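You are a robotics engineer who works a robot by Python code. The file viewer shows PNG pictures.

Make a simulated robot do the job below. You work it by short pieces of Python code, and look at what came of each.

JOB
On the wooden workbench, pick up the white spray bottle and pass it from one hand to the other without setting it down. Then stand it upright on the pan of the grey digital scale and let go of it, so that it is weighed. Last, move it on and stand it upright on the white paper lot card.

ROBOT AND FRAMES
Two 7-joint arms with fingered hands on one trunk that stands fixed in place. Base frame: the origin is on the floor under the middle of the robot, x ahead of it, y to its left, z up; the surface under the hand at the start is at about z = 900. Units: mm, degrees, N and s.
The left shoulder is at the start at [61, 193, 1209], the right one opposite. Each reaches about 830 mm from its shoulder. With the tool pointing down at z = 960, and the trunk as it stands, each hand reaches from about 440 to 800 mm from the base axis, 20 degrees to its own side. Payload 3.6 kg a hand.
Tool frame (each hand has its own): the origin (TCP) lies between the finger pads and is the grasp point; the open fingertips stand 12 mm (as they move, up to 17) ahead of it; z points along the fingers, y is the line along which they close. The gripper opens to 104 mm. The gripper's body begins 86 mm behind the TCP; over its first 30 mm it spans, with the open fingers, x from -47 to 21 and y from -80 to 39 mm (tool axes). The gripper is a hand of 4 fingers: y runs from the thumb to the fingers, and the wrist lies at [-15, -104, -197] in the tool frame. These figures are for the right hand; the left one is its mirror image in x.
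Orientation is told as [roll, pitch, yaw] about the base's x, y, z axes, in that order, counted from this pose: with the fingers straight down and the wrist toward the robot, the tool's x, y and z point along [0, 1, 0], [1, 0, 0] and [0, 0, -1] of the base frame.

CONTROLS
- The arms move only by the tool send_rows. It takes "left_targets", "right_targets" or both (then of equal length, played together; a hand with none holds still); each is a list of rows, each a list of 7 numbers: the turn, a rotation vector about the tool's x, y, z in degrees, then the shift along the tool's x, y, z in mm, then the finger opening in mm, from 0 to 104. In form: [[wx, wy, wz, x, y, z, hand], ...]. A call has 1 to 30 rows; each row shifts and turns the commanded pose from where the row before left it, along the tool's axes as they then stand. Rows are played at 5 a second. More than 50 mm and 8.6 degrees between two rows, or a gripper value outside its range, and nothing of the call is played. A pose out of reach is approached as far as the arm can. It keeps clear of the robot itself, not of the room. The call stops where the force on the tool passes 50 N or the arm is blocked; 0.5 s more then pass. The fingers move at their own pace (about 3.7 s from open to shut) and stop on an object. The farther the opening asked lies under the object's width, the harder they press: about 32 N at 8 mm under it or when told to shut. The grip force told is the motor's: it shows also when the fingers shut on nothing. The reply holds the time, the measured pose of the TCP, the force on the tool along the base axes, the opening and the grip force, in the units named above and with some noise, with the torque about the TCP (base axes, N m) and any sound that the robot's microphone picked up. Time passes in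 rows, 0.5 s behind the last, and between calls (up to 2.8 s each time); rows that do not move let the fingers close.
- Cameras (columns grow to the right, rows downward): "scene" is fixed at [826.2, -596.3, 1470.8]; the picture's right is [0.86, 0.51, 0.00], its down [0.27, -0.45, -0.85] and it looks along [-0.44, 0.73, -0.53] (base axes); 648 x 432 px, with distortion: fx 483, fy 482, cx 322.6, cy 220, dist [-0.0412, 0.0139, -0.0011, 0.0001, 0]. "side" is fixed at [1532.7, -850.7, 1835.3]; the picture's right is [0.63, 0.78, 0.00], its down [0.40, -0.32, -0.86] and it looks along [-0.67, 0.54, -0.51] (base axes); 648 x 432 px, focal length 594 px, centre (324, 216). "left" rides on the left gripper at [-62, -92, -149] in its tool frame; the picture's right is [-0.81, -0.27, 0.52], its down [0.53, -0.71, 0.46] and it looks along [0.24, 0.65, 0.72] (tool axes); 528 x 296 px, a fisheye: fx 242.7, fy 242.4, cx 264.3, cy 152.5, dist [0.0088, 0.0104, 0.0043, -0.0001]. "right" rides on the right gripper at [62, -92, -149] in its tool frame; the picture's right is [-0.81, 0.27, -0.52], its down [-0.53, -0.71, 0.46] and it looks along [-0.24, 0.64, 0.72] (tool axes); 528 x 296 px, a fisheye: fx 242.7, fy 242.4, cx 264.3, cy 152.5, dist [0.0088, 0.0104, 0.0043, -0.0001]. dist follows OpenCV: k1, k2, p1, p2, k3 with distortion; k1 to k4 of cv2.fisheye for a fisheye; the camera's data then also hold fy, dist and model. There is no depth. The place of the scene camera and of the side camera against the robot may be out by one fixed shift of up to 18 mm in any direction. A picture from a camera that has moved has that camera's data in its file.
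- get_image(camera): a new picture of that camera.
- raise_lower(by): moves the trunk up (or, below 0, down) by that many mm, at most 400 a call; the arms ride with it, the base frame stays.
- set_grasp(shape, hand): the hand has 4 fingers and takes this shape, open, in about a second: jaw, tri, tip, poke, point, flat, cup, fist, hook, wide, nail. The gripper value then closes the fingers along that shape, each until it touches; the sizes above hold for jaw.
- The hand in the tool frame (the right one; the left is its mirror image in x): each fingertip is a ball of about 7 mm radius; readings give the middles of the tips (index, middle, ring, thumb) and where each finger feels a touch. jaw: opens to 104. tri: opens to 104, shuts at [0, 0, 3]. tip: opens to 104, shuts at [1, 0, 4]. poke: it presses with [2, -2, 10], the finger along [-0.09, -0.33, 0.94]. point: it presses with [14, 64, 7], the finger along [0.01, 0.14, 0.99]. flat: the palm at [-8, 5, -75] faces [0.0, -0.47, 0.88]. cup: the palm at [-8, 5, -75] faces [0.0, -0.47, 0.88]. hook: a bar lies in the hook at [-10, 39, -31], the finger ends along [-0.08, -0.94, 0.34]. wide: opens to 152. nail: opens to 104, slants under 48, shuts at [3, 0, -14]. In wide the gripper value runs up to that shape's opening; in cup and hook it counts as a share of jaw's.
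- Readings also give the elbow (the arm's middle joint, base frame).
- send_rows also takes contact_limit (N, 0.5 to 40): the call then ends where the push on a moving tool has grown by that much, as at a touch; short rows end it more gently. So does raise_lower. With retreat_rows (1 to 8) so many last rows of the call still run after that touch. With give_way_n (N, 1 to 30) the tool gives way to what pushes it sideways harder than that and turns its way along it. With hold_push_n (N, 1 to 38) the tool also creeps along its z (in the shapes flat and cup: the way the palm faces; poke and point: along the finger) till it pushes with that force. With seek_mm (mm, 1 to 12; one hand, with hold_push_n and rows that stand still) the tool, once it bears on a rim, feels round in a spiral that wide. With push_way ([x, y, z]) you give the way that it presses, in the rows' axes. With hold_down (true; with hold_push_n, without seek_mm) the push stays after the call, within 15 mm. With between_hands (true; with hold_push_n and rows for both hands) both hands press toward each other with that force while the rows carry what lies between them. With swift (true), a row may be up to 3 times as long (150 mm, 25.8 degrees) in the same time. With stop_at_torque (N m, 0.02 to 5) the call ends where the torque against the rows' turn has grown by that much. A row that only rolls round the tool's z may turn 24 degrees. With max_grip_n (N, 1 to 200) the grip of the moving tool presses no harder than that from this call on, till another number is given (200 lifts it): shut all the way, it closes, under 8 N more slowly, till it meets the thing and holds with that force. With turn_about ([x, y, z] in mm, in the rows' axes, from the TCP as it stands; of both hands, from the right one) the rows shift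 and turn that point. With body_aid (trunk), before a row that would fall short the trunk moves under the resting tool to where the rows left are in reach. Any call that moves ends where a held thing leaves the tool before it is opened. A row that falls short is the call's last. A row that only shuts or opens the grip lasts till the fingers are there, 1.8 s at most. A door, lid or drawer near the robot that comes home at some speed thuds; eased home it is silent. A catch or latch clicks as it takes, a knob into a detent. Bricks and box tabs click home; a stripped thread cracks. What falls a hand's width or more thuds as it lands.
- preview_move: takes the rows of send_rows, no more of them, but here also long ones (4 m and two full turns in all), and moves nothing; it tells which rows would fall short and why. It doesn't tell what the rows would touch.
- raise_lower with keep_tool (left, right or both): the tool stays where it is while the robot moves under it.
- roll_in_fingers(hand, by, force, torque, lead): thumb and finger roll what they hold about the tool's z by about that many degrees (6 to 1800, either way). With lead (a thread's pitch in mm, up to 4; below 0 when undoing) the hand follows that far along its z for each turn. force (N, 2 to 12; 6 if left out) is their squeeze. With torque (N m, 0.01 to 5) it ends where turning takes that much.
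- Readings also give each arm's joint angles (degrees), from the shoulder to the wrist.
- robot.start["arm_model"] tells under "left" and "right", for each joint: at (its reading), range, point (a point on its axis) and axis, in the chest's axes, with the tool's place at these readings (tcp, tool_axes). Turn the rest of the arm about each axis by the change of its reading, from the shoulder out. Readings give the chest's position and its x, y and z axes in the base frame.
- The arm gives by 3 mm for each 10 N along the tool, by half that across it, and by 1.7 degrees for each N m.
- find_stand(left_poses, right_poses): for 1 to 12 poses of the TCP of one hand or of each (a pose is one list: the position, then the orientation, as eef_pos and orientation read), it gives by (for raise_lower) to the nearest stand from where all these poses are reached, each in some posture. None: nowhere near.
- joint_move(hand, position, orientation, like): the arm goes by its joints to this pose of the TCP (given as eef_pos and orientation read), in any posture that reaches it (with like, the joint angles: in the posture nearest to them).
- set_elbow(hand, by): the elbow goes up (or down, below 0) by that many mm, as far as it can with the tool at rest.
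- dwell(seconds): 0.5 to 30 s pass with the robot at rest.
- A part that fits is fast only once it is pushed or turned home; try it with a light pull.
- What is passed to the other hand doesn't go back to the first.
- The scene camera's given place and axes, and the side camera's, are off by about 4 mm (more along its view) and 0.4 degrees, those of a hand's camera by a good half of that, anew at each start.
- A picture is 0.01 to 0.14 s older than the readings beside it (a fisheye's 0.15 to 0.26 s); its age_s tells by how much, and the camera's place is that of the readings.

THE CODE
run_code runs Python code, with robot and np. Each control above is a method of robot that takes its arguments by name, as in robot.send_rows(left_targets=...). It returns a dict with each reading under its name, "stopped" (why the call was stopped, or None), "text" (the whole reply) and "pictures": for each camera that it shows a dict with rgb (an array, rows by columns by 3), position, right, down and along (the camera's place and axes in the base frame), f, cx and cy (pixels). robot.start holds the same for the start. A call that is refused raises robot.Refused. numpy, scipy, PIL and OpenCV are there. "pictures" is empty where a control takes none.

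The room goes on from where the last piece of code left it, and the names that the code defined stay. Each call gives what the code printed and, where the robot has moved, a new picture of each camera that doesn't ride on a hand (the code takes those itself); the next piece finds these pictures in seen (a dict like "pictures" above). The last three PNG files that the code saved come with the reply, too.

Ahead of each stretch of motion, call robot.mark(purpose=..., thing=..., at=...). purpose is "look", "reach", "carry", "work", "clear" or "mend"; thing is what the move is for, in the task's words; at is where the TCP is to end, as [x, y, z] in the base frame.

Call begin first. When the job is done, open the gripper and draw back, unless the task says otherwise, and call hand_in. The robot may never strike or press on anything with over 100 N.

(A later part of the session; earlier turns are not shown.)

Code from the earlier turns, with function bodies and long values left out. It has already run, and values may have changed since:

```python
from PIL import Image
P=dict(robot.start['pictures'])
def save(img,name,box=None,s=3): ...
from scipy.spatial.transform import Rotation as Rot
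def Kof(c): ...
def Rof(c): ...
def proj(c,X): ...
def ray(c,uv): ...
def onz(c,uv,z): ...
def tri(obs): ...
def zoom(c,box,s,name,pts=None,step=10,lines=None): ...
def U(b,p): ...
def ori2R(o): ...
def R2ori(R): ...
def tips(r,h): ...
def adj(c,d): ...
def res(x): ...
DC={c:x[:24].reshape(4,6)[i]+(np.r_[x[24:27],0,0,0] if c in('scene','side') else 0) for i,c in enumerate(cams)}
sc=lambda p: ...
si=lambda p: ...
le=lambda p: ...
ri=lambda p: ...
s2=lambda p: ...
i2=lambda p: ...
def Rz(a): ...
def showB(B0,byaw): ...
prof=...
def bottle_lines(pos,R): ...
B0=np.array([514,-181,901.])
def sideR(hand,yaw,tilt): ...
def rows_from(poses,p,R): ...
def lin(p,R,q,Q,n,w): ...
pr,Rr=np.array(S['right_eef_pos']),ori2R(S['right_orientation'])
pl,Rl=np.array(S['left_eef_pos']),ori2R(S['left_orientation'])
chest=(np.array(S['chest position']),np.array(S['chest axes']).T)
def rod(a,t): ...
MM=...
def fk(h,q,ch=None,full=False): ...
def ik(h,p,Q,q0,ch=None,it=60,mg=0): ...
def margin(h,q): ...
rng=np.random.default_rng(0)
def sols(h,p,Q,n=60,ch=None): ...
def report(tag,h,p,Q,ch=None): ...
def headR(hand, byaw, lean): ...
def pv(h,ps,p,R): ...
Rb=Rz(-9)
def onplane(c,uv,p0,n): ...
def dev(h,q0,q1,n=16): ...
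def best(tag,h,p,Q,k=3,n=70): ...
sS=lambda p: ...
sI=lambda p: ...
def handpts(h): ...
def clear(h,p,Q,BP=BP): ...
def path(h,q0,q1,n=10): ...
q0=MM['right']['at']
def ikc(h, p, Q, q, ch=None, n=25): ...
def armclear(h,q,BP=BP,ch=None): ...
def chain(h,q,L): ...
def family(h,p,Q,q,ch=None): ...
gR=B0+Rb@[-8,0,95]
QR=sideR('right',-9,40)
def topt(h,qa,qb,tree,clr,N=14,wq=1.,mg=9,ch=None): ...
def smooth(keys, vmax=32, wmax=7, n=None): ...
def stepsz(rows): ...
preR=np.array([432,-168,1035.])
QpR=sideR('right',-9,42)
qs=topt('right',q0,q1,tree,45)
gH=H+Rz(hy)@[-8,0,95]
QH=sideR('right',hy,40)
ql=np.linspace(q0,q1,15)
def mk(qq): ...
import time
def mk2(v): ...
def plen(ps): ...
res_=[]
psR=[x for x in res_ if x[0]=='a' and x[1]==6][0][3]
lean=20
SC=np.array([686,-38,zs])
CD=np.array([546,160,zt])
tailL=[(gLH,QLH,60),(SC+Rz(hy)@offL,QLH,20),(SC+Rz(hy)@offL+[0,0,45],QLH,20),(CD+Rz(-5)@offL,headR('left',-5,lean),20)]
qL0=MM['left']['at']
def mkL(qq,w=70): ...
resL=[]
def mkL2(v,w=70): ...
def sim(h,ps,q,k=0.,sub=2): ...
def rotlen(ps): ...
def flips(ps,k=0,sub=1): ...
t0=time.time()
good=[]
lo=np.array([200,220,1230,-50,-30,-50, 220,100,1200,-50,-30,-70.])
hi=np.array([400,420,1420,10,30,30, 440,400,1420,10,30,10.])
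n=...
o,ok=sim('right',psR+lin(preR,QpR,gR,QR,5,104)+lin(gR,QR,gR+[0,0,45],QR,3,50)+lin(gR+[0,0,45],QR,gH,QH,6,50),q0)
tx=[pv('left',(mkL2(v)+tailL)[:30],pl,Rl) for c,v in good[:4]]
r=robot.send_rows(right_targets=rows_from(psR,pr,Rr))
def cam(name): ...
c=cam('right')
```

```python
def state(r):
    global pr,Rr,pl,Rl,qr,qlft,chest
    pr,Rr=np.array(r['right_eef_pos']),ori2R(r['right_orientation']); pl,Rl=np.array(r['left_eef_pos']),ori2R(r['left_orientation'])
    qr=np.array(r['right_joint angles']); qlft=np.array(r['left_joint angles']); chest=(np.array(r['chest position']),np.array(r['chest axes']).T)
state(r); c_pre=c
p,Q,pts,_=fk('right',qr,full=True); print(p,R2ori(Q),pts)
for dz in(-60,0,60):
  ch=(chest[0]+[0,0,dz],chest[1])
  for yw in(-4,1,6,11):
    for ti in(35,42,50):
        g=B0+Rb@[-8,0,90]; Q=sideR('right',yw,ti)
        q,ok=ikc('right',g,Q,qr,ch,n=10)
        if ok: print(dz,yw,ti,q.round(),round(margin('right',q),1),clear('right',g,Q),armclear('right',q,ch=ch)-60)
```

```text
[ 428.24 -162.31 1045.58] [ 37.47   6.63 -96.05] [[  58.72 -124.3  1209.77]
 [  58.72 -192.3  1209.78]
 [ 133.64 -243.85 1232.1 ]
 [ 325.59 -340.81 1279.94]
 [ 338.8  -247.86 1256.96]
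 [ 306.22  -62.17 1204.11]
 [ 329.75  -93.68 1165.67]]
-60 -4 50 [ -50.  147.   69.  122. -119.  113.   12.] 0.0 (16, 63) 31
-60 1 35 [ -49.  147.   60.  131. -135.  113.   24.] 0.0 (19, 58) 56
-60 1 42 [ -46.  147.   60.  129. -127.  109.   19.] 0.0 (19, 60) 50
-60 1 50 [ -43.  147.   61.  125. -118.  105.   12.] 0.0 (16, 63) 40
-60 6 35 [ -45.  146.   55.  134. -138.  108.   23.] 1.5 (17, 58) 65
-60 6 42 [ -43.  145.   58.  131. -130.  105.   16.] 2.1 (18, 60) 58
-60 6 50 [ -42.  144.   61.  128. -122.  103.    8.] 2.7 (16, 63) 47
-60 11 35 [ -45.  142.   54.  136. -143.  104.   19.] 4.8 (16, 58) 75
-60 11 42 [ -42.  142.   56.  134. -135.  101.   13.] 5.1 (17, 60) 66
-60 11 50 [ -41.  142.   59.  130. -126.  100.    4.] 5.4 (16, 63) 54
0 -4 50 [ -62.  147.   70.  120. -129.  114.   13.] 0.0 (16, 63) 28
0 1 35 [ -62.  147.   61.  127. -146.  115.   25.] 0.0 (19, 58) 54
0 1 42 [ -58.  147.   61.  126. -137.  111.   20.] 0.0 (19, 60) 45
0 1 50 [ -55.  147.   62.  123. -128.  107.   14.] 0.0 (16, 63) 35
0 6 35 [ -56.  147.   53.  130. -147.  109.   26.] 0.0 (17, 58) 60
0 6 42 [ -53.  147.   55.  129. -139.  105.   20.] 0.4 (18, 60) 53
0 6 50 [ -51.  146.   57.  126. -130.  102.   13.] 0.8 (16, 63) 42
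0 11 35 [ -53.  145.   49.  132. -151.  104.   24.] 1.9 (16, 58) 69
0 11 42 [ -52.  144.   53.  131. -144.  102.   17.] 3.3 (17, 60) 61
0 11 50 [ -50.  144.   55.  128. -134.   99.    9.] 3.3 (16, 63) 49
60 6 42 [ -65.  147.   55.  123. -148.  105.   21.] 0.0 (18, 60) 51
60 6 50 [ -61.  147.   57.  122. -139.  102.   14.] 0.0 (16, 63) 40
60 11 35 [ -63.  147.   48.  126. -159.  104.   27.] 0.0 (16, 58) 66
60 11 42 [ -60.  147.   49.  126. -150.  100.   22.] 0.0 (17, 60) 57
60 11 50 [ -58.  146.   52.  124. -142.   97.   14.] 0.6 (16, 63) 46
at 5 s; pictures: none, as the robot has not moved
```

```python
print(robot.preview_move(right_targets=[[0,0,0,0,0,0,104]])['text']); print(tips(r,'right'))
gR=B0+Rb@[-5,0,91]; QR=sideR('right',3,42)
H=np.array([575,-65,956.]); hy=33
def carryR(Hp,yaw): M=Rz(yaw+9); return Hp+M@(gR-B0), M@QR
gH,QH=carryR(H,hy)
app=smooth([(pr,Rr,104),((pr+gR)/2+[0,-4,-2],sideR('right',-1,47),104),(gR,QR,104)],vmax=20,wmax=4)
car=smooth([(gR,QR,45),(*carryR(B0+[2,2,25],-5),45),(*carryR(B0+[28,50,52],14),45),(gH,QH,45)],vmax=22,wmax=6)
back=[(gH+Rz(hy)@[-90,0,0],QH,104)]
print(stepsz(rows_from(app,pr,Rr)),[clear('right',p,Q)[0] for p,Q,_ in app])
print(pv('right',app+car+back,pr,Rr))
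o,ok=sim('right',app+car+back,qr); print(o.round(),ok,[armclear('right',q)-60 for q in o[:len(app)]])
```

```text
every row is in reach
right fingertips at the last pose, as now bent (base frame): [[431.0, -221.0, 1040.0], [418.0, -219.0, 1028.0], [402.0, -217.0, 1021.0], [438.0, -105.0, 1050.0]]
[[ 431.63 -220.9  1040.07]
 [ 418.53 -220.05 1028.27]
 [ 402.36 -217.2  1022.12]
 [ 437.87 -105.15 1050.55]]
(9, np.float64(2.7), np.float64(15.1)) [44, 40, 34, 30, 28, 24, 21, 20, 17]
right hand would fall short: row 4 (row 4: joint 2, 6 at its end (1 is at the shoulder); short by 6.0 mm and 2.0 degrees; another posture of the arm reaches the last pose; with body_aid the robot looks for a place from which the rows are in reach)
[[ -49.  147.   71.  135. -109.  115.   28.]
 [ -50.  147.   69.  135. -111.  115.   27.]
 [ -51.  147.   67.  134. -116.  115.   25.]
 [ -52.  147.   66.  133. -121.  115.   23.]
 [ -54.  147.   65.  131. -125.  115.   22.]
 [ -55.  147.   63.  130. -130.  113.   21.]
 [ -55.  147.   61.  128. -134.  111.   20.]
 [ -56.  147.   60.  127. -137.  109.   20.]
 [ -56.  147.   59.  126. -138.  108.   20.]
 [ -55.  146.   59.  127. -138.  108.   18.]
 [ -53.  145.   59.  129. -138.  107.   16.]
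 [ -51.  143.   60.  130. -138.  105.   13.]
 [ -49.  142.   60.  131. -139.  102.   10.]
 [ -48.  141.   59.  131. -141.   98.    6.]
 [ -47.  141.   59.  131. -143.   94.    3.]
 [ -46.  141.   59.  130. -144.   90.    0.]
 [ -46.  141.   59.  129. -146.   86.   -3.]
 [ -46.  142.   59.  127. -147.   82.   -5.]
 [ -46.  142.   59.  126. -148.   78.   -7.]
 [ -46.  142.   59.  124. -148.   74.  -10.]
 [ -46.  143.   59.  123. -149.   72.  -11.]
 [ -46.  143.   59.  122. -149.   70.  -12.]
 [ -43.  130.   55.  141. -155.   76.  -11.]] True [85, 81, 73, 66, 60, 55, 51, 48, 47]
at 5 s; pictures: scene, side
```

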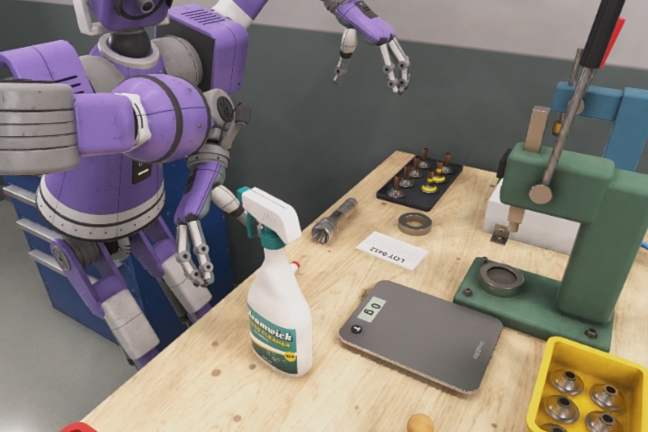

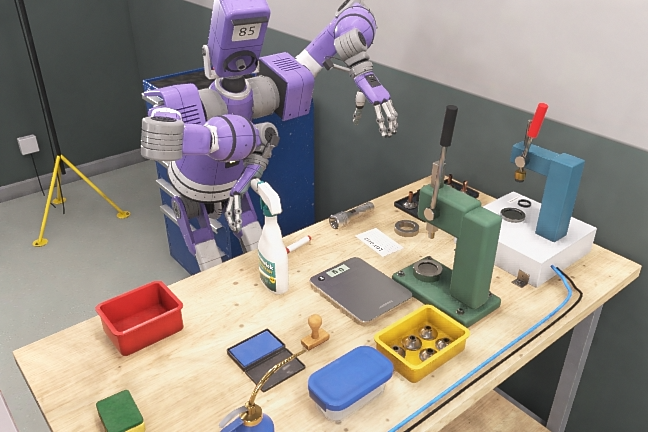

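```python
gR=B0+Rb@[-6,0,91]; QR=sideR('right',5,43)
app=smooth([(pr,Rr,104),((pr+gR)/2+[0,-7,0],sideR('right',2,49),104),(gR,QR,104)],vmax=20,wmax=4)
t=pv('right',app,pr,Rr); cl=[clear('right',p,Q)[0] for p,Q,_ in app]; print(t,cl)
assert t.startswith('every') and min(cl)>=14
robot.mark(purpose='reach',thing='white spray bottle',at=gR.round().tolist())
r=robot.send_rows(right_targets=rows_from(app,pr,Rr)); state(r)
def show(r,*hs): print('\n'.join(l for l in r['text'].split('\n') if not any(l.startswith(o+'_') for o in('left','right') if o not in hs) and not l.startswith(('chest','trunk'))))
show(r,'right')
c=cam('right'); zoom(c,(0,0,528,296),3,'a.png',lines=bottle_lines(B0,Rb)); zoom(cam('scene'),(150,120,350,390),4,'b.png');
```

```text
every row is in reach [44, 40, 36, 32, 29, 24, 21, 20, 17]
t: 7.2
right_eef_pos: [507.2, -180.4, 991.6]
right_orientation: [46.8, 0.0, -85.2]
right_wrist_force: [-0.3, -0.2, -0.2]
right_wrist_torque: [0.01, 0.01, 0.0]
right_width: 103.8
right_grasp_force: 0.1
right_shape: jaw
right_fingertips: [[6.5, 57.5, 3.6], [-11.0, 59.4, 4.9], [-27.8, 59.0, -0.1], [-0.1, -58.7, 2.2]]
right_joint angles: [-52.5, 146.7, 56.2, 127.9, -136.2, 105.5, 19.5]
right_elbow: [331.5, -345.5, 1250.6]
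right joints allow a turn about the tool's z of: [190.0, -30.0]
at 7 s; pictures: scene, side, a.png, b.png
```

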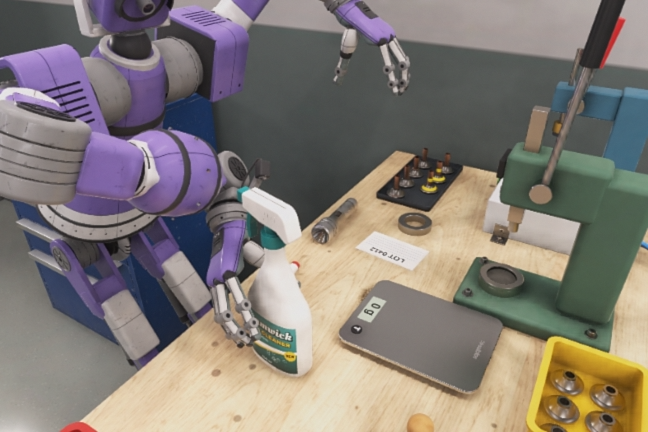

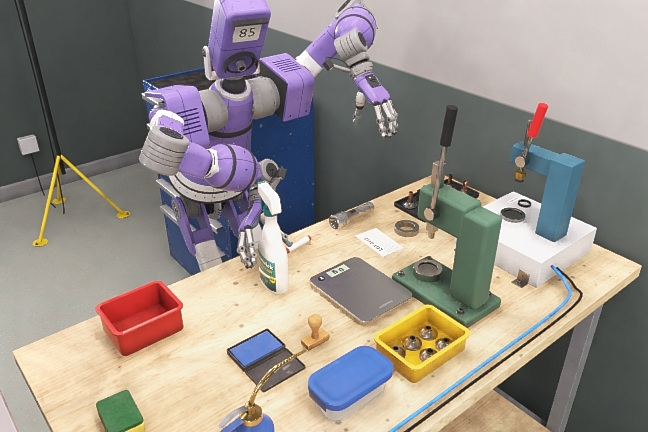

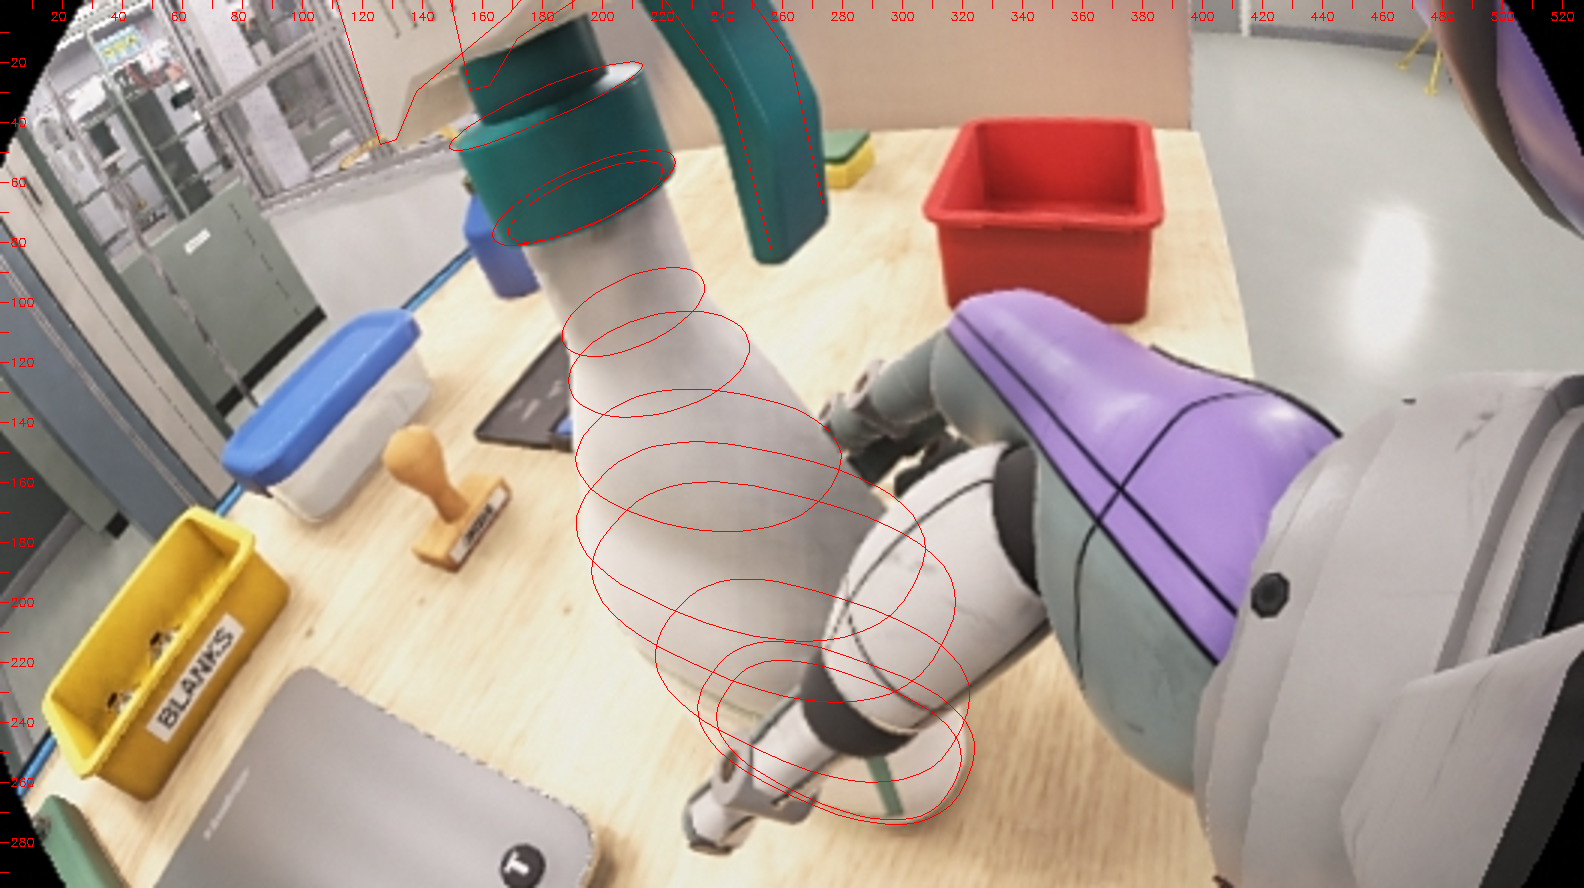

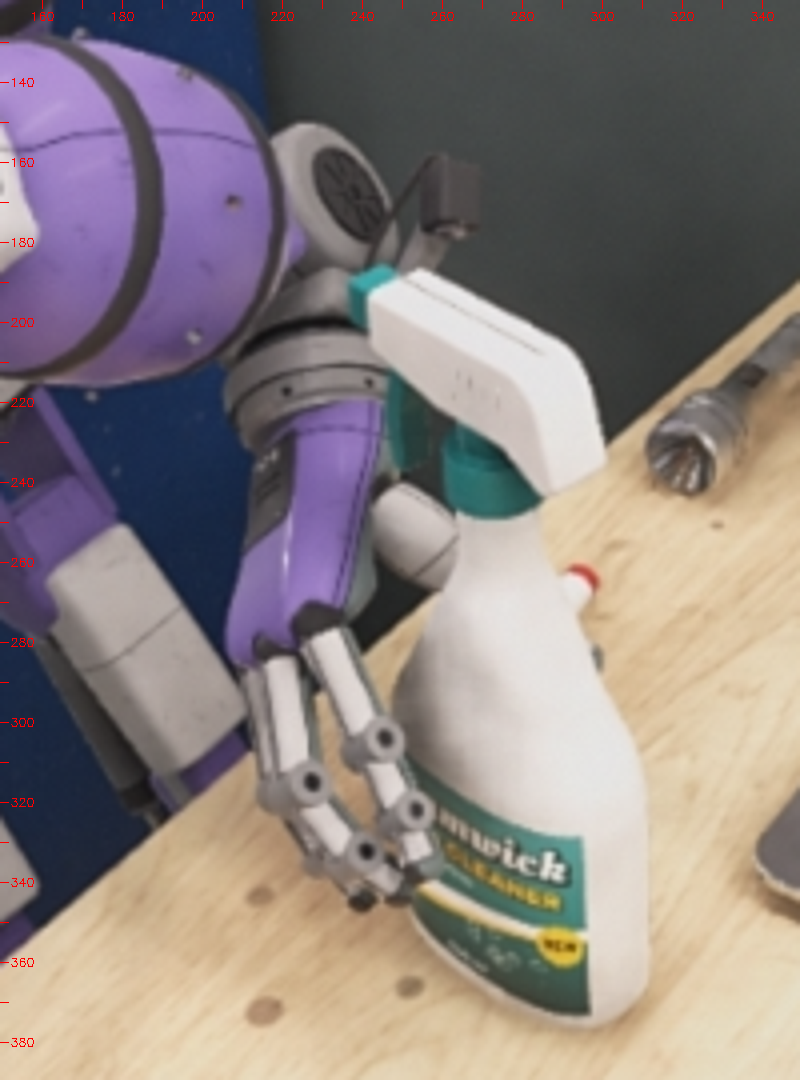

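```python
robot.mark(purpose='reach',thing='white spray bottle',at=gR.round().tolist())
r=robot.send_rows(right_targets=[[0,0,0,0,0,0,40]]*3); state(r); show(r,'right')
c=cam('right'); zoom(c,(0,0,528,296),3,'a.png',lines=bottle_lines(B0,Rb)); zoom(cam('scene'),(150,120,350,390),4,'b.png',lines=bottle_lines(B0,Rb));
```

```text
t: 9.3
right_eef_pos: [507.0, -179.2, 991.4]
right_orientation: [46.8, 0.1, -85.2]
right_wrist_force: [-1.5, -0.1, -0.2]
right_mean force: [-0.28, 0.18, -0.01]
right_wrist_torque: [-0.02, 0.0, 0.01]
right_width: 45.1
right_grasp_force: 22.7
right_shape: jaw
right_fingertips: [[6.1, 35.8, 4.0], [-11.0, 33.1, 3.5], [-28.2, 29.0, 0.1], [0.2, -31.8, 2.7]]
right_touch: [[7.5, 31.0, 5.1], [-9.5, 28.4, 4.4], [-26.4, 24.3, 3.2], [-1.1, -27.5, 1.6]]
right_joint angles: [-52.6, 146.7, 56.1, 128.0, -136.2, 105.5, 19.6]
right_elbow: [331.5, -345.5, 1250.6]
right joints allow a turn about the tool's z of: [190.0, -30.0]
at 9 s; pictures: scene, side, a.png, b.png
```

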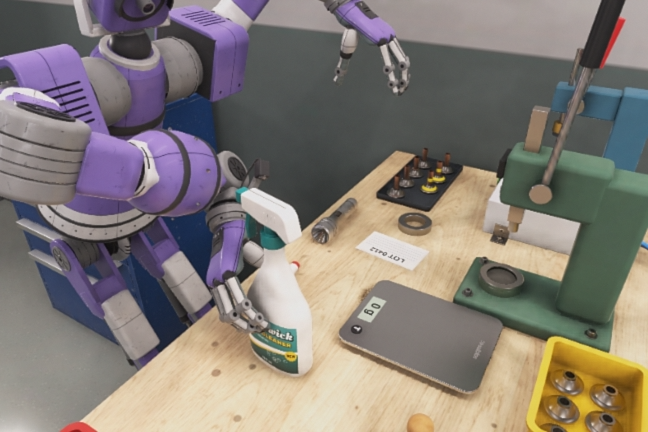

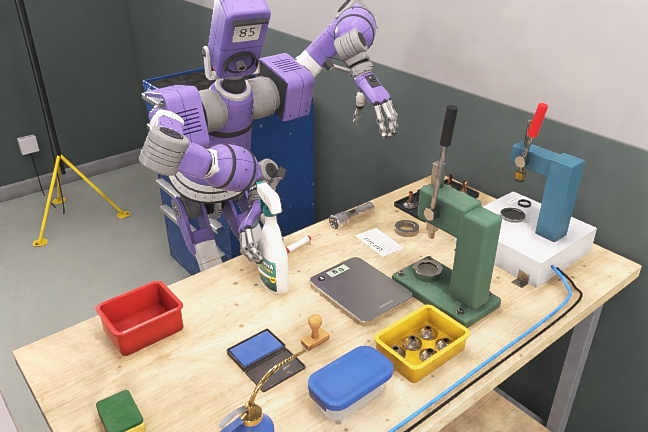

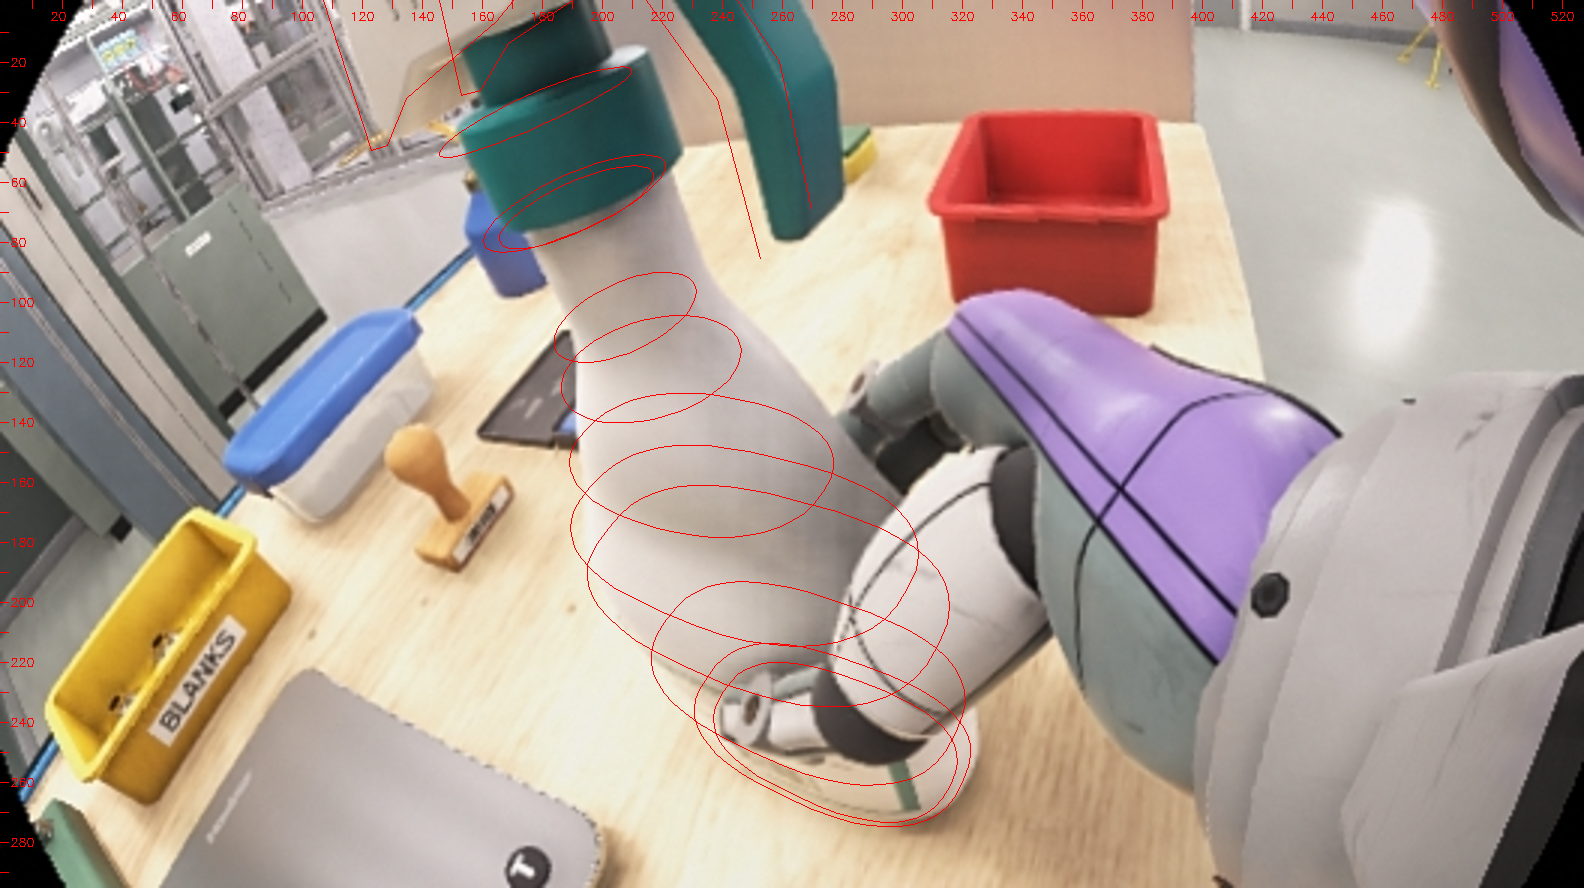

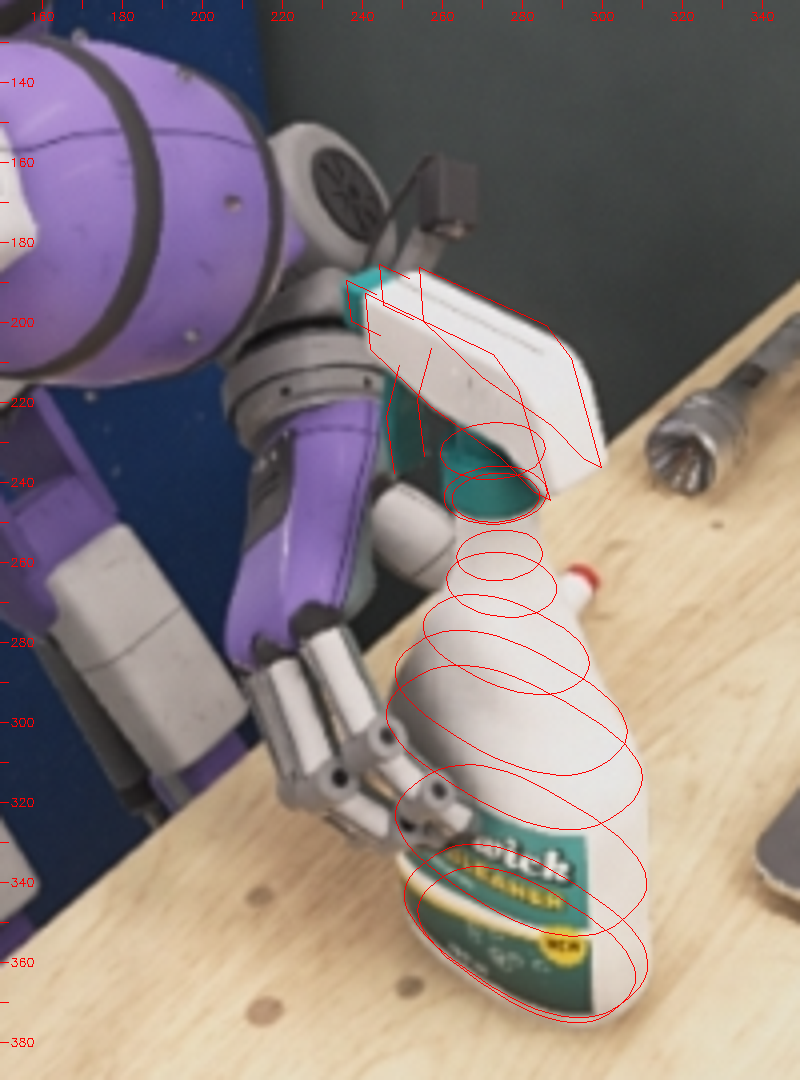

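```python
gR,QR=pr.copy(),Rr.copy(); by0=-7
def carryR(Hp,yaw): M=Rz(yaw-by0); return Hp+M@(gR-B0), M@QR
H=np.array([575,-65,958.]); hy=32
gH,QH=carryR(H,hy)
car=smooth([(gR,QR,34),(*carryR(B0+[0,0,25],-4),34),(*carryR(B0+[27,48,54],14),34),(gH,QH,34)],vmax=22,wmax=6)
t=pv('right',car+[(gH+Rz(hy)@[-85,0,0],QH,104)],pr,Rr); print(t,[np.round(a[0]).tolist() for a in car])
assert t.startswith('every')
robot.mark(purpose='carry',thing='white spray bottle',at=gH.round().tolist())
r=robot.send_rows(right_targets=rows_from(car,pr,Rr)); state(r); show(r,'right')
Mb=Rr@QR.T; Bp=pr+Mb@(B0-gR); BR=Mb@Rz(by0); print(Bp,Rot.from_matrix(BR).as_euler('xyz',degrees=True))
cr_,cs_,ci_,cl_=cam('right'),cam('scene'),cam('side'),cam('left'); L=bottle_lines(Bp,BR)
Image.fromarray(np.vstack([zoom(cr_,(0,0,528,296),2.5,None,lines=L),zoom(cl_,(0,0,528,296),2.5,None,lines=L)])).save('a.png')
Image.fromarray(np.hstack([zoom(cs_,(290,100,420,310),5,None,lines=L),zoom(ci_,(270,140,360,290),7,None,lines=L)])).save('b.png')
```

```text
every row is in reach [[507.0, -180.0, 998.0], [507.0, -180.0, 1012.0], [509.0, -176.0, 1027.0], [515.0, -167.0, 1037.0], [522.0, -154.0, 1042.0], [530.0, -140.0, 1045.0], [539.0, -125.0, 1046.0], [547.0, -110.0, 1047.0], [554.0, -96.0, 1048.0], [561.0, -82.0, 1048.0], [566.0, -73.0, 1048.0], [568.0, -68.0, 1048.0]]
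t: 12.3
right_eef_pos: [567.8, -68.5, 1047.2]
right_orientation: [46.5, -0.1, -46.4]
right_wrist_force: [-0.1, -0.6, -8.8]
right_wrist_torque: [-0.04, 0.08, -0.01]
right_width: 44.2
right_grasp_force: 32.0
right_shape: jaw
right_fingertips: [[5.7, 33.6, 3.8], [-10.7, 31.8, 4.1], [-28.2, 29.0, 0.1], [-1.6, -32.4, 2.6]]
right_touch: [[6.3, 31.5, 6.2], [-11.4, 27.9, 4.6], [-26.4, 24.3, 0.5], [-1.5, -27.7, 2.4]]
right_joint angles: [-43.4, 144.9, 57.3, 122.8, -145.9, 71.3, -10.8]
right_elbow: [316.4, -350.1, 1292.8]
right joints allow a turn about the tool's z of: [240.0, -10.0]
[574.26 -66.07 956.77] [-0.26  0.25 31.8 ]
at 12 s; pictures: scene, side, a.png, b.png
```

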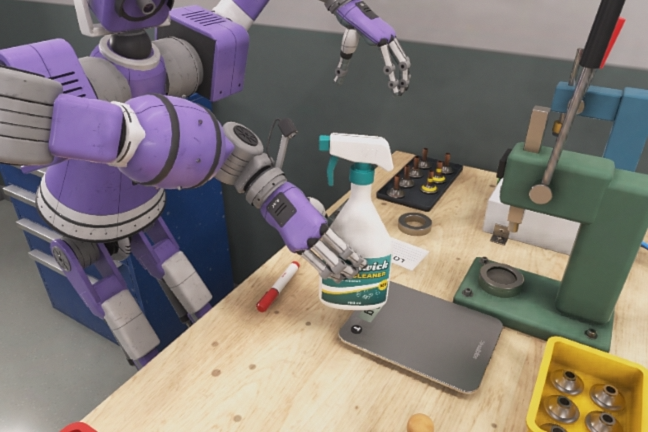

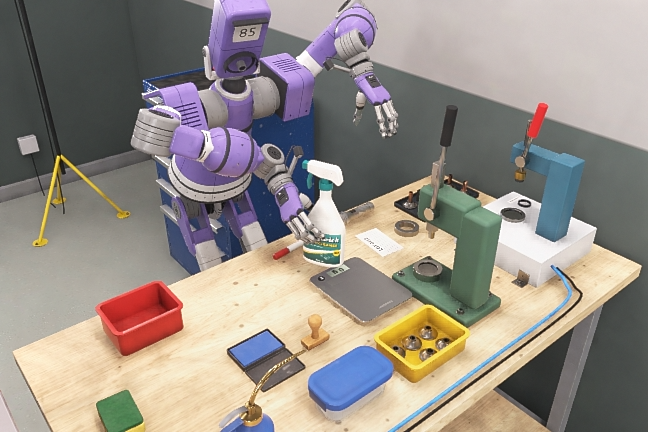

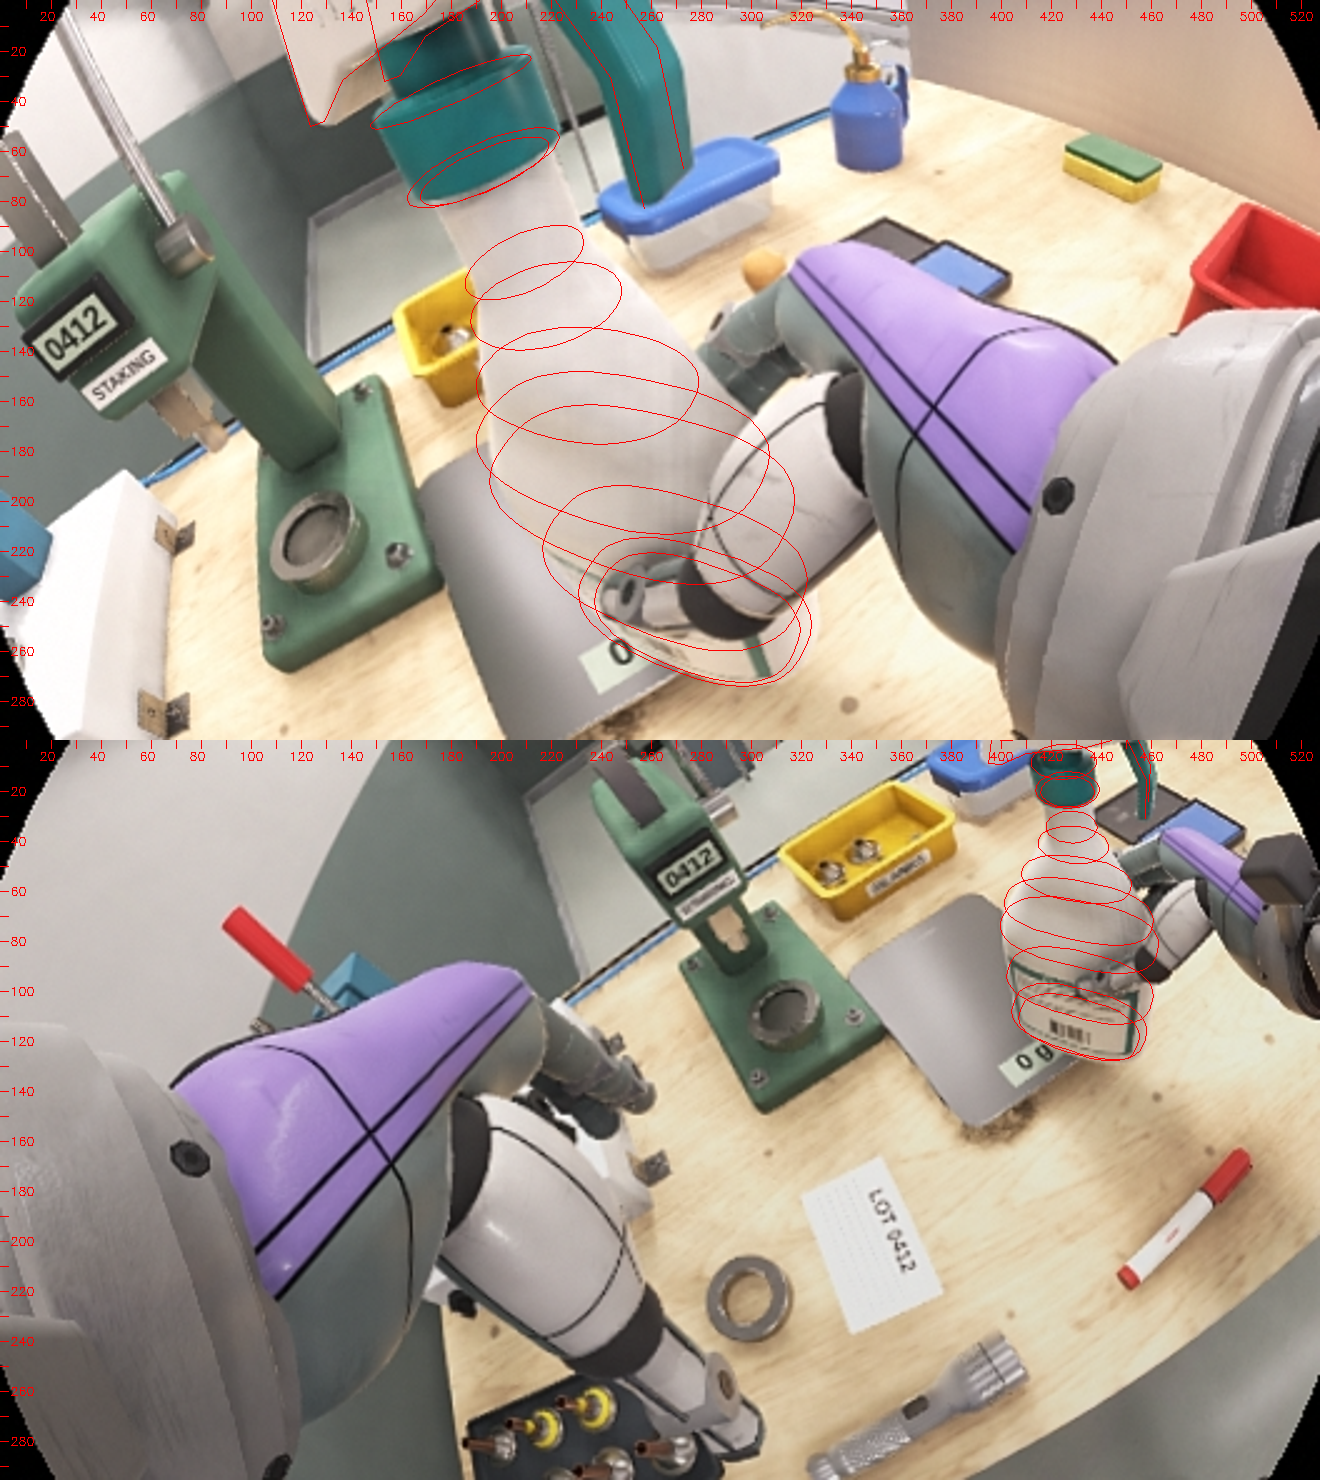

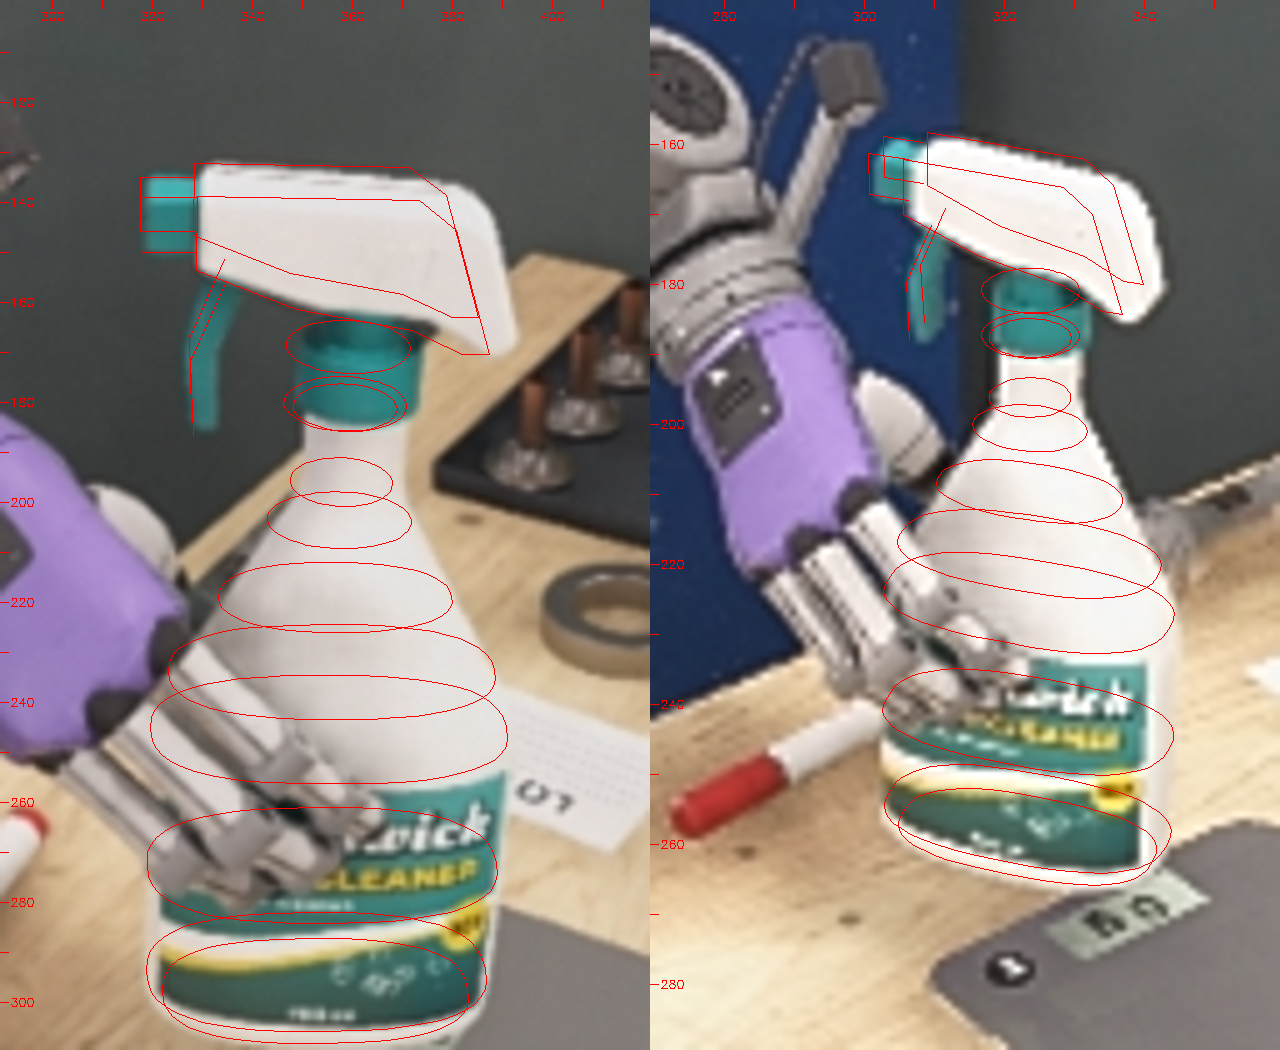

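```python
Bp=Bp+BR@[3,0,0]
def bottle_lines(pos,R):
    t=np.linspace(0,2*np.pi,49);L=[]
    for h,o,a,b,n in prof:
        L.append(np.c_[o+a*np.sign(np.cos(t))*abs(np.cos(t))**(2/n),b*np.sign(np.sin(t))*abs(np.sin(t))**(2/n),h+0*t])
    hd=np.array([(-42,270),(22,266),(31,259),(41,226),(34,226),(18,236),(-15,239),(-42,250),(-42,270)],float)
    for s in(-11.5,11.5): L.append(np.c_[hd[:,0],s+0*hd[:,0],hd[:,1]])
    for s in(-7,7):
        L.append(np.array([(-42,s,268),(-56,s,268),(-56,s,253),(-42,s,253)],float)); L.append(np.array([(-34,s,245),(-43,s,222),(-42,s,200)],float))
    return [l@R.T+pos for l in L]
def bpts(p,R): return np.vstack([np.vstack([np.linspace(l[i],l[i+1],6) for i in range(len(l)-1)]) if len(l)<20 else l for l in bottle_lines(p,R)])
BPH=bpts(Bp,BR)
offL=np.array([-4,0,253.]); gLH=Bp+BR@offL; QLH=headR('left',32,lean); print(gLH)
cand=[]
for i in range(900):
    p=rng.uniform([480,-70,1270],[590,120,1340]); yw=rng.uniform(20,60); le_=rng.uniform(5,35)
    Q=headR('left',yw,le_)
    q,ok=ik('left',p,Q,np.array([135,25,-75,90,85,-80,5])+rng.normal(0,1,7)*[15,5,30,5,15,10,10],it=30)
    if ok and margin('left',q)>15:
        d=dev('left',qlft,q,10); cand.append((d,round(d[2]+np.linalg.norm(p-gLH)),p.round(),round(yw),round(le_),q.round(),Q))
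print(len(cand))
for c in sorted(cand,key=lambda c:c[0][0]+3*max(0,c[0][1]-30))[:16]:
    print(c[:-1],'A:',ik('left',c[2],c[-1],[-25,145,80,90,100,-65,10])[1],min(clear('left',*fk('left',qlft+(c[5]-qlft)*s),BPH)[0] for s in np.linspace(.6,1,9)))
```

```text
[ 573.76  -65.05 1209.77]
702
((161, 0, 541), 692, array([ 482.,   14., 1300.]), 21, 31, array([145.,  32., -76., 103.,  91., -78.,  -1.])) A: True 70
((162, 0, 457), 655, array([ 483.,   98., 1274.]), 22, 25, array([140.,  46., -74., 107.,  98., -78.,  -9.])) A: True 114
((162, 4, 519), 675, array([ 481.,   39., 1278.]), 33, 23, array([142.,  34., -74., 104.,  90., -83.,  11.])) A: True 72
((163, 7, 509), 666, array([ 499.,   57., 1276.]), 25, 33, array([140.,  38., -73., 108.,  85., -79.,  -1.])) A: True 80
((163, 0, 535), 682, array([ 483.,   21., 1289.]), 36, 12, array([151.,  32., -86.,  95., 104., -76.,  11.])) A: False 68
((163, 0, 545), 684, array([ 482.,    9., 1285.]), 38, 9, array([150.,  30., -86.,  94., 105., -76.,  15.])) A: False 54
((164, 0, 447), 654, array([ 488.,  114., 1271.]), 33, 25, array([152.,  47., -89., 108.,  98., -73.,   1.])) A: True 121
((164, 4, 593), 709, array([ 486.,  -30., 1276.]), 35, 15, array([146.,  24., -81.,  93.,  97., -77.,  16.])) A: False 40
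((165, 0, 527), 700, array([ 487.,   39., 1317.]), 30, 35, array([154.,  33., -84., 104.,  91., -77.,   5.])) A: True 93
((165, 0, 478), 671, array([ 482.,   87., 1287.]), 34, 22, array([146.,  42., -78., 104.,  96., -81.,   5.])) A: True 114
((165, 1, 606), 732, array([ 482.,  -38., 1292.]), 24, 26, array([143.,  23., -74.,  97.,  90., -80.,   5.])) A: False 55
((165, 8, 505), 668, array([ 494.,   64., 1271.]), 23, 24, array([134.,  38., -67., 104.,  91., -83.,  -4.])) A: True 80
((165, 0, 502), 674, array([ 486.,   61., 1288.]), 29, 21, array([145.,  38., -78., 101.,  98., -79.,   1.])) A: True 89
((166, 5, 589), 702, array([ 494.,  -21., 1276.]), 33, 15, array([146.,  25., -82.,  92.,  98., -76.,  11.])) A: False 38
((166, 11, 559), 676, array([ 521.,   15., 1276.]), 30, 34, array([151.,  30., -89., 102.,  86., -71.,   7.])) A: False 47
((166, 6, 568), 698, array([ 492.,    5., 1282.]), 21, 26, array([136.,  29., -68., 100.,  89., -82.,  -2.])) A: False 49
at 12 s; pictures: none, as the robot has not moved
```

```python
p=np.array([508,-22,1290.]); Q=headR('left',32,20)
q,ok=ik('left',p,Q,[145,25,-82,92,95,-77,10]); print(q,ok,dev('left',qlft,q),ik('left',p,Q,[-25,145,80,90,100,-65,10])[1],min(clear('left',*fk('left',qlft+(q-qlft)*s),BPH)[0] for s in np.linspace(.6,1,9)))
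robot.mark(purpose='reach',thing='white spray bottle',at=gLH.round().tolist())
r=robot.joint_move(hand='left',position=p.tolist(),orientation=R2ori(Q).tolist(),like=q.tolist()); state(r); show(r,'left','right')
cl_=cam('left'); zoom(cl_,(0,0,528,296),3,'a.png',lines=bottle_lines(Bp,BR));
```

```text
[146.58  23.14 -81.31  89.73  94.78 -77.37   7.96] True (173, 5, 614) False 48
t: 17.0
left_eef_pos: [508.0, -22.5, 1289.4]
left_orientation: [19.8, 0.1, -58.1]
left_wrist_force: [-1.0, 0.4, 0.5]
left_wrist_torque: [0.0, 0.02, -0.03]
left_width: 103.6
left_grasp_force: 0.0
left_shape: jaw
left_fingertips: [[-6.3, 57.8, 3.2], [10.5, 59.0, 4.3], [27.8, 60.2, -0.3], [-0.1, -58.8, 2.6]]
left_joint angles: [143.8, 22.6, -78.0, 89.6, 92.6, -79.7, 8.0]
left_elbow: [317.3, 288.7, 1363.3]
right_eef_pos: [567.5, -68.2, 1047.1]
right_orientation: [46.6, -0.1, -45.9]
right_wrist_force: [-0.6, 0.0, -8.0]
right_wrist_torque: [0.02, 0.03, 0.0]
right_width: 44.2
right_grasp_force: 32.3
right_shape: jaw
right_fingertips: [[5.7, 33.6, 3.8], [-10.7, 31.8, 4.1], [-27.7, 28.4, -0.1], [0.8, -32.0, 2.5]]
right_touch: [[5.7, 31.5, 4.8], [-9.8, 28.5, 4.8], [-26.6, 23.1, 1.1], [-0.4, -27.8, 1.3]]
right_joint angles: [-43.8, 144.7, 57.0, 122.8, -146.7, 70.8, -10.6]
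right_elbow: [317.9, -351.4, 1294.3]
at 17 s; pictures: scene, side, a.png
```

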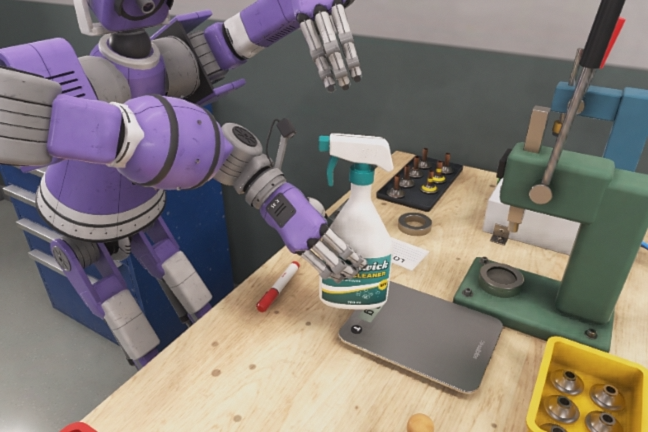

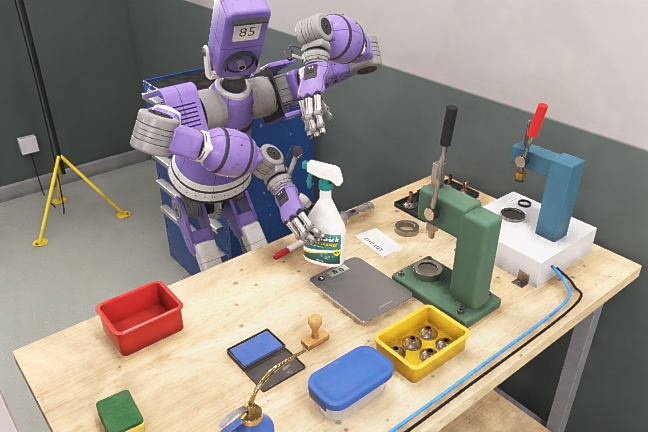

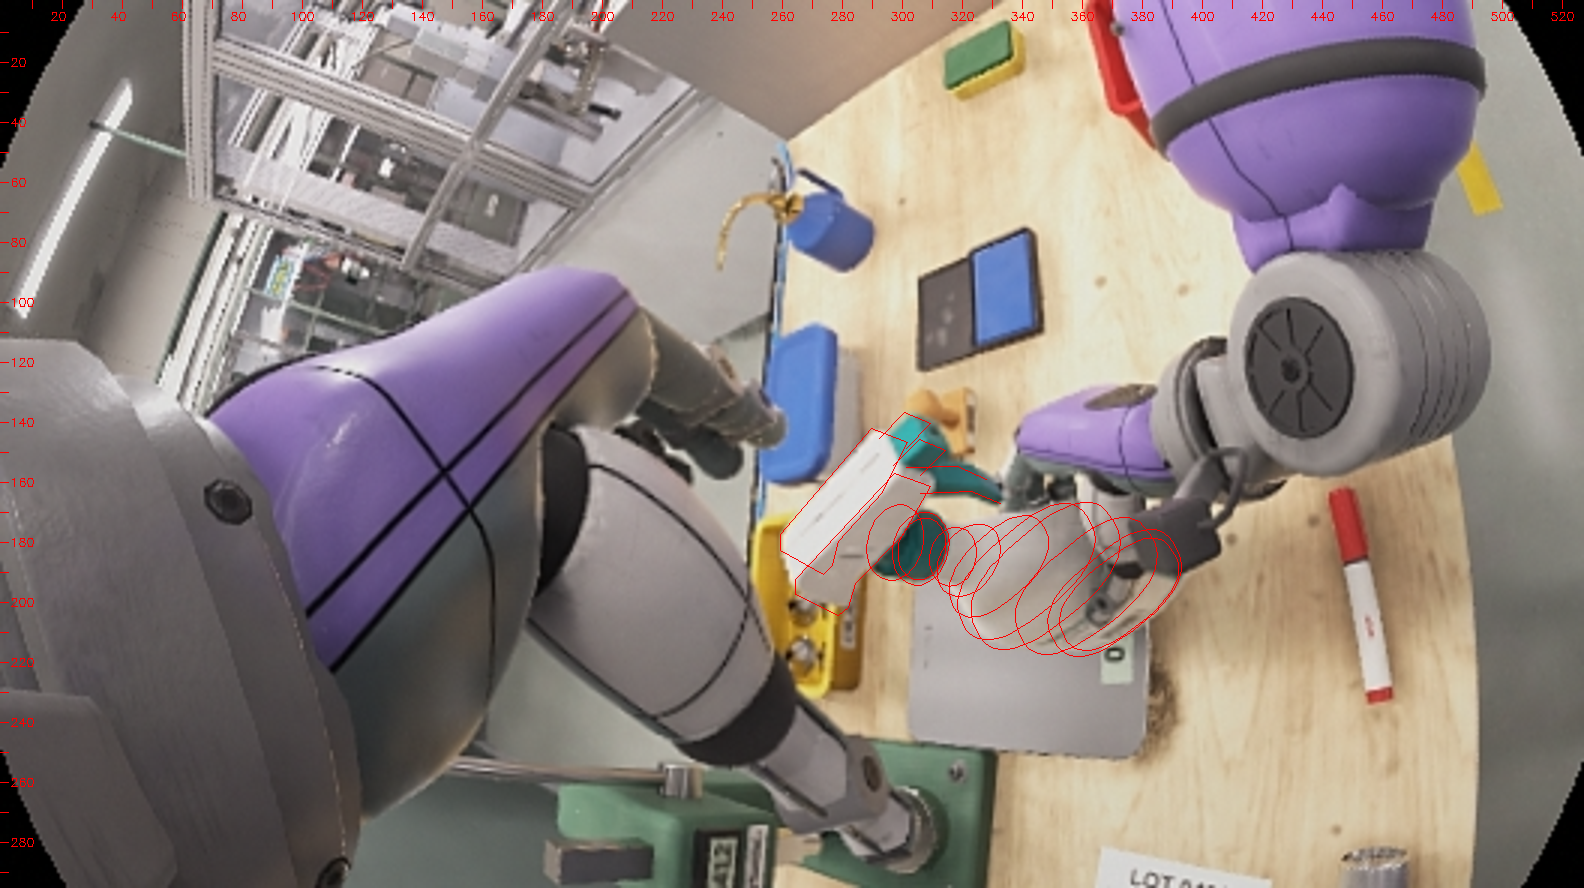

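```python
cs_,ci_=cam('scene'),cam('side'); L=bottle_lines(Bp,BR)[8:]
Image.fromarray(np.hstack([zoom(cl_,(250,125,340,215),8,None,lines=L),zoom(cs_,(310,70,400,160),8,None,lines=L,pts=tips(r,'left'))])).save('a.png')
zoom(cl_,(250,125,340,215),10,'b.png')
appL=smooth([(pl,Rl,104),(gLH-QLH[:,2]*48+Rz(32)@[0,8,0],QLH,68),(gLH,QLH,56)],vmax=18)
tailL=[(SC+Rz(32)@offL+[0,0,38],QLH,10),(SC+Rz(32)@offL,QLH,10),(SC+Rz(32)@offL-QLH[:,2]*50,QLH,60),(CD+Rz(-5)@offL,headR('left',-5,lean),20)]
print(pv('left',appL+tailL,pl,Rl)); print([(BR.T@(a[0]-Bp)).round().tolist()+[round(a[2])] for a in appL])
print(sim('left',appL+tailL,qlft,sub=3)[0][-6:].round())
```

```text
every row is in reach
[[-37.0, 64.0, 331.0, 101], [-34.0, 52.0, 327.0, 95], [-31.0, 35.0, 320.0, 87], [-26.0, 20.0, 312.0, 78], [-22.0, 10.0, 301.0, 70], [-16.0, 3.0, 287.0, 65], [-10.0, 1.0, 271.0, 60], [-6.0, 0.0, 259.0, 57], [-4.0, 0.0, 253.0, 56]]
[[136.  15. -84.  80.  85. -71.   6.]
 [135.  15. -84.  81.  84. -70.   6.]
 [132.   2. -82.  42.  90. -68. -23.]
 [128.   6. -84.  49.  88. -64. -19.]
 [133.   4. -82.  46.  89. -68. -19.]
 [118.  51. -70.  90. 113. -76. -60.]]
at 17 s; pictures: scene, side, a.png, b.png
```

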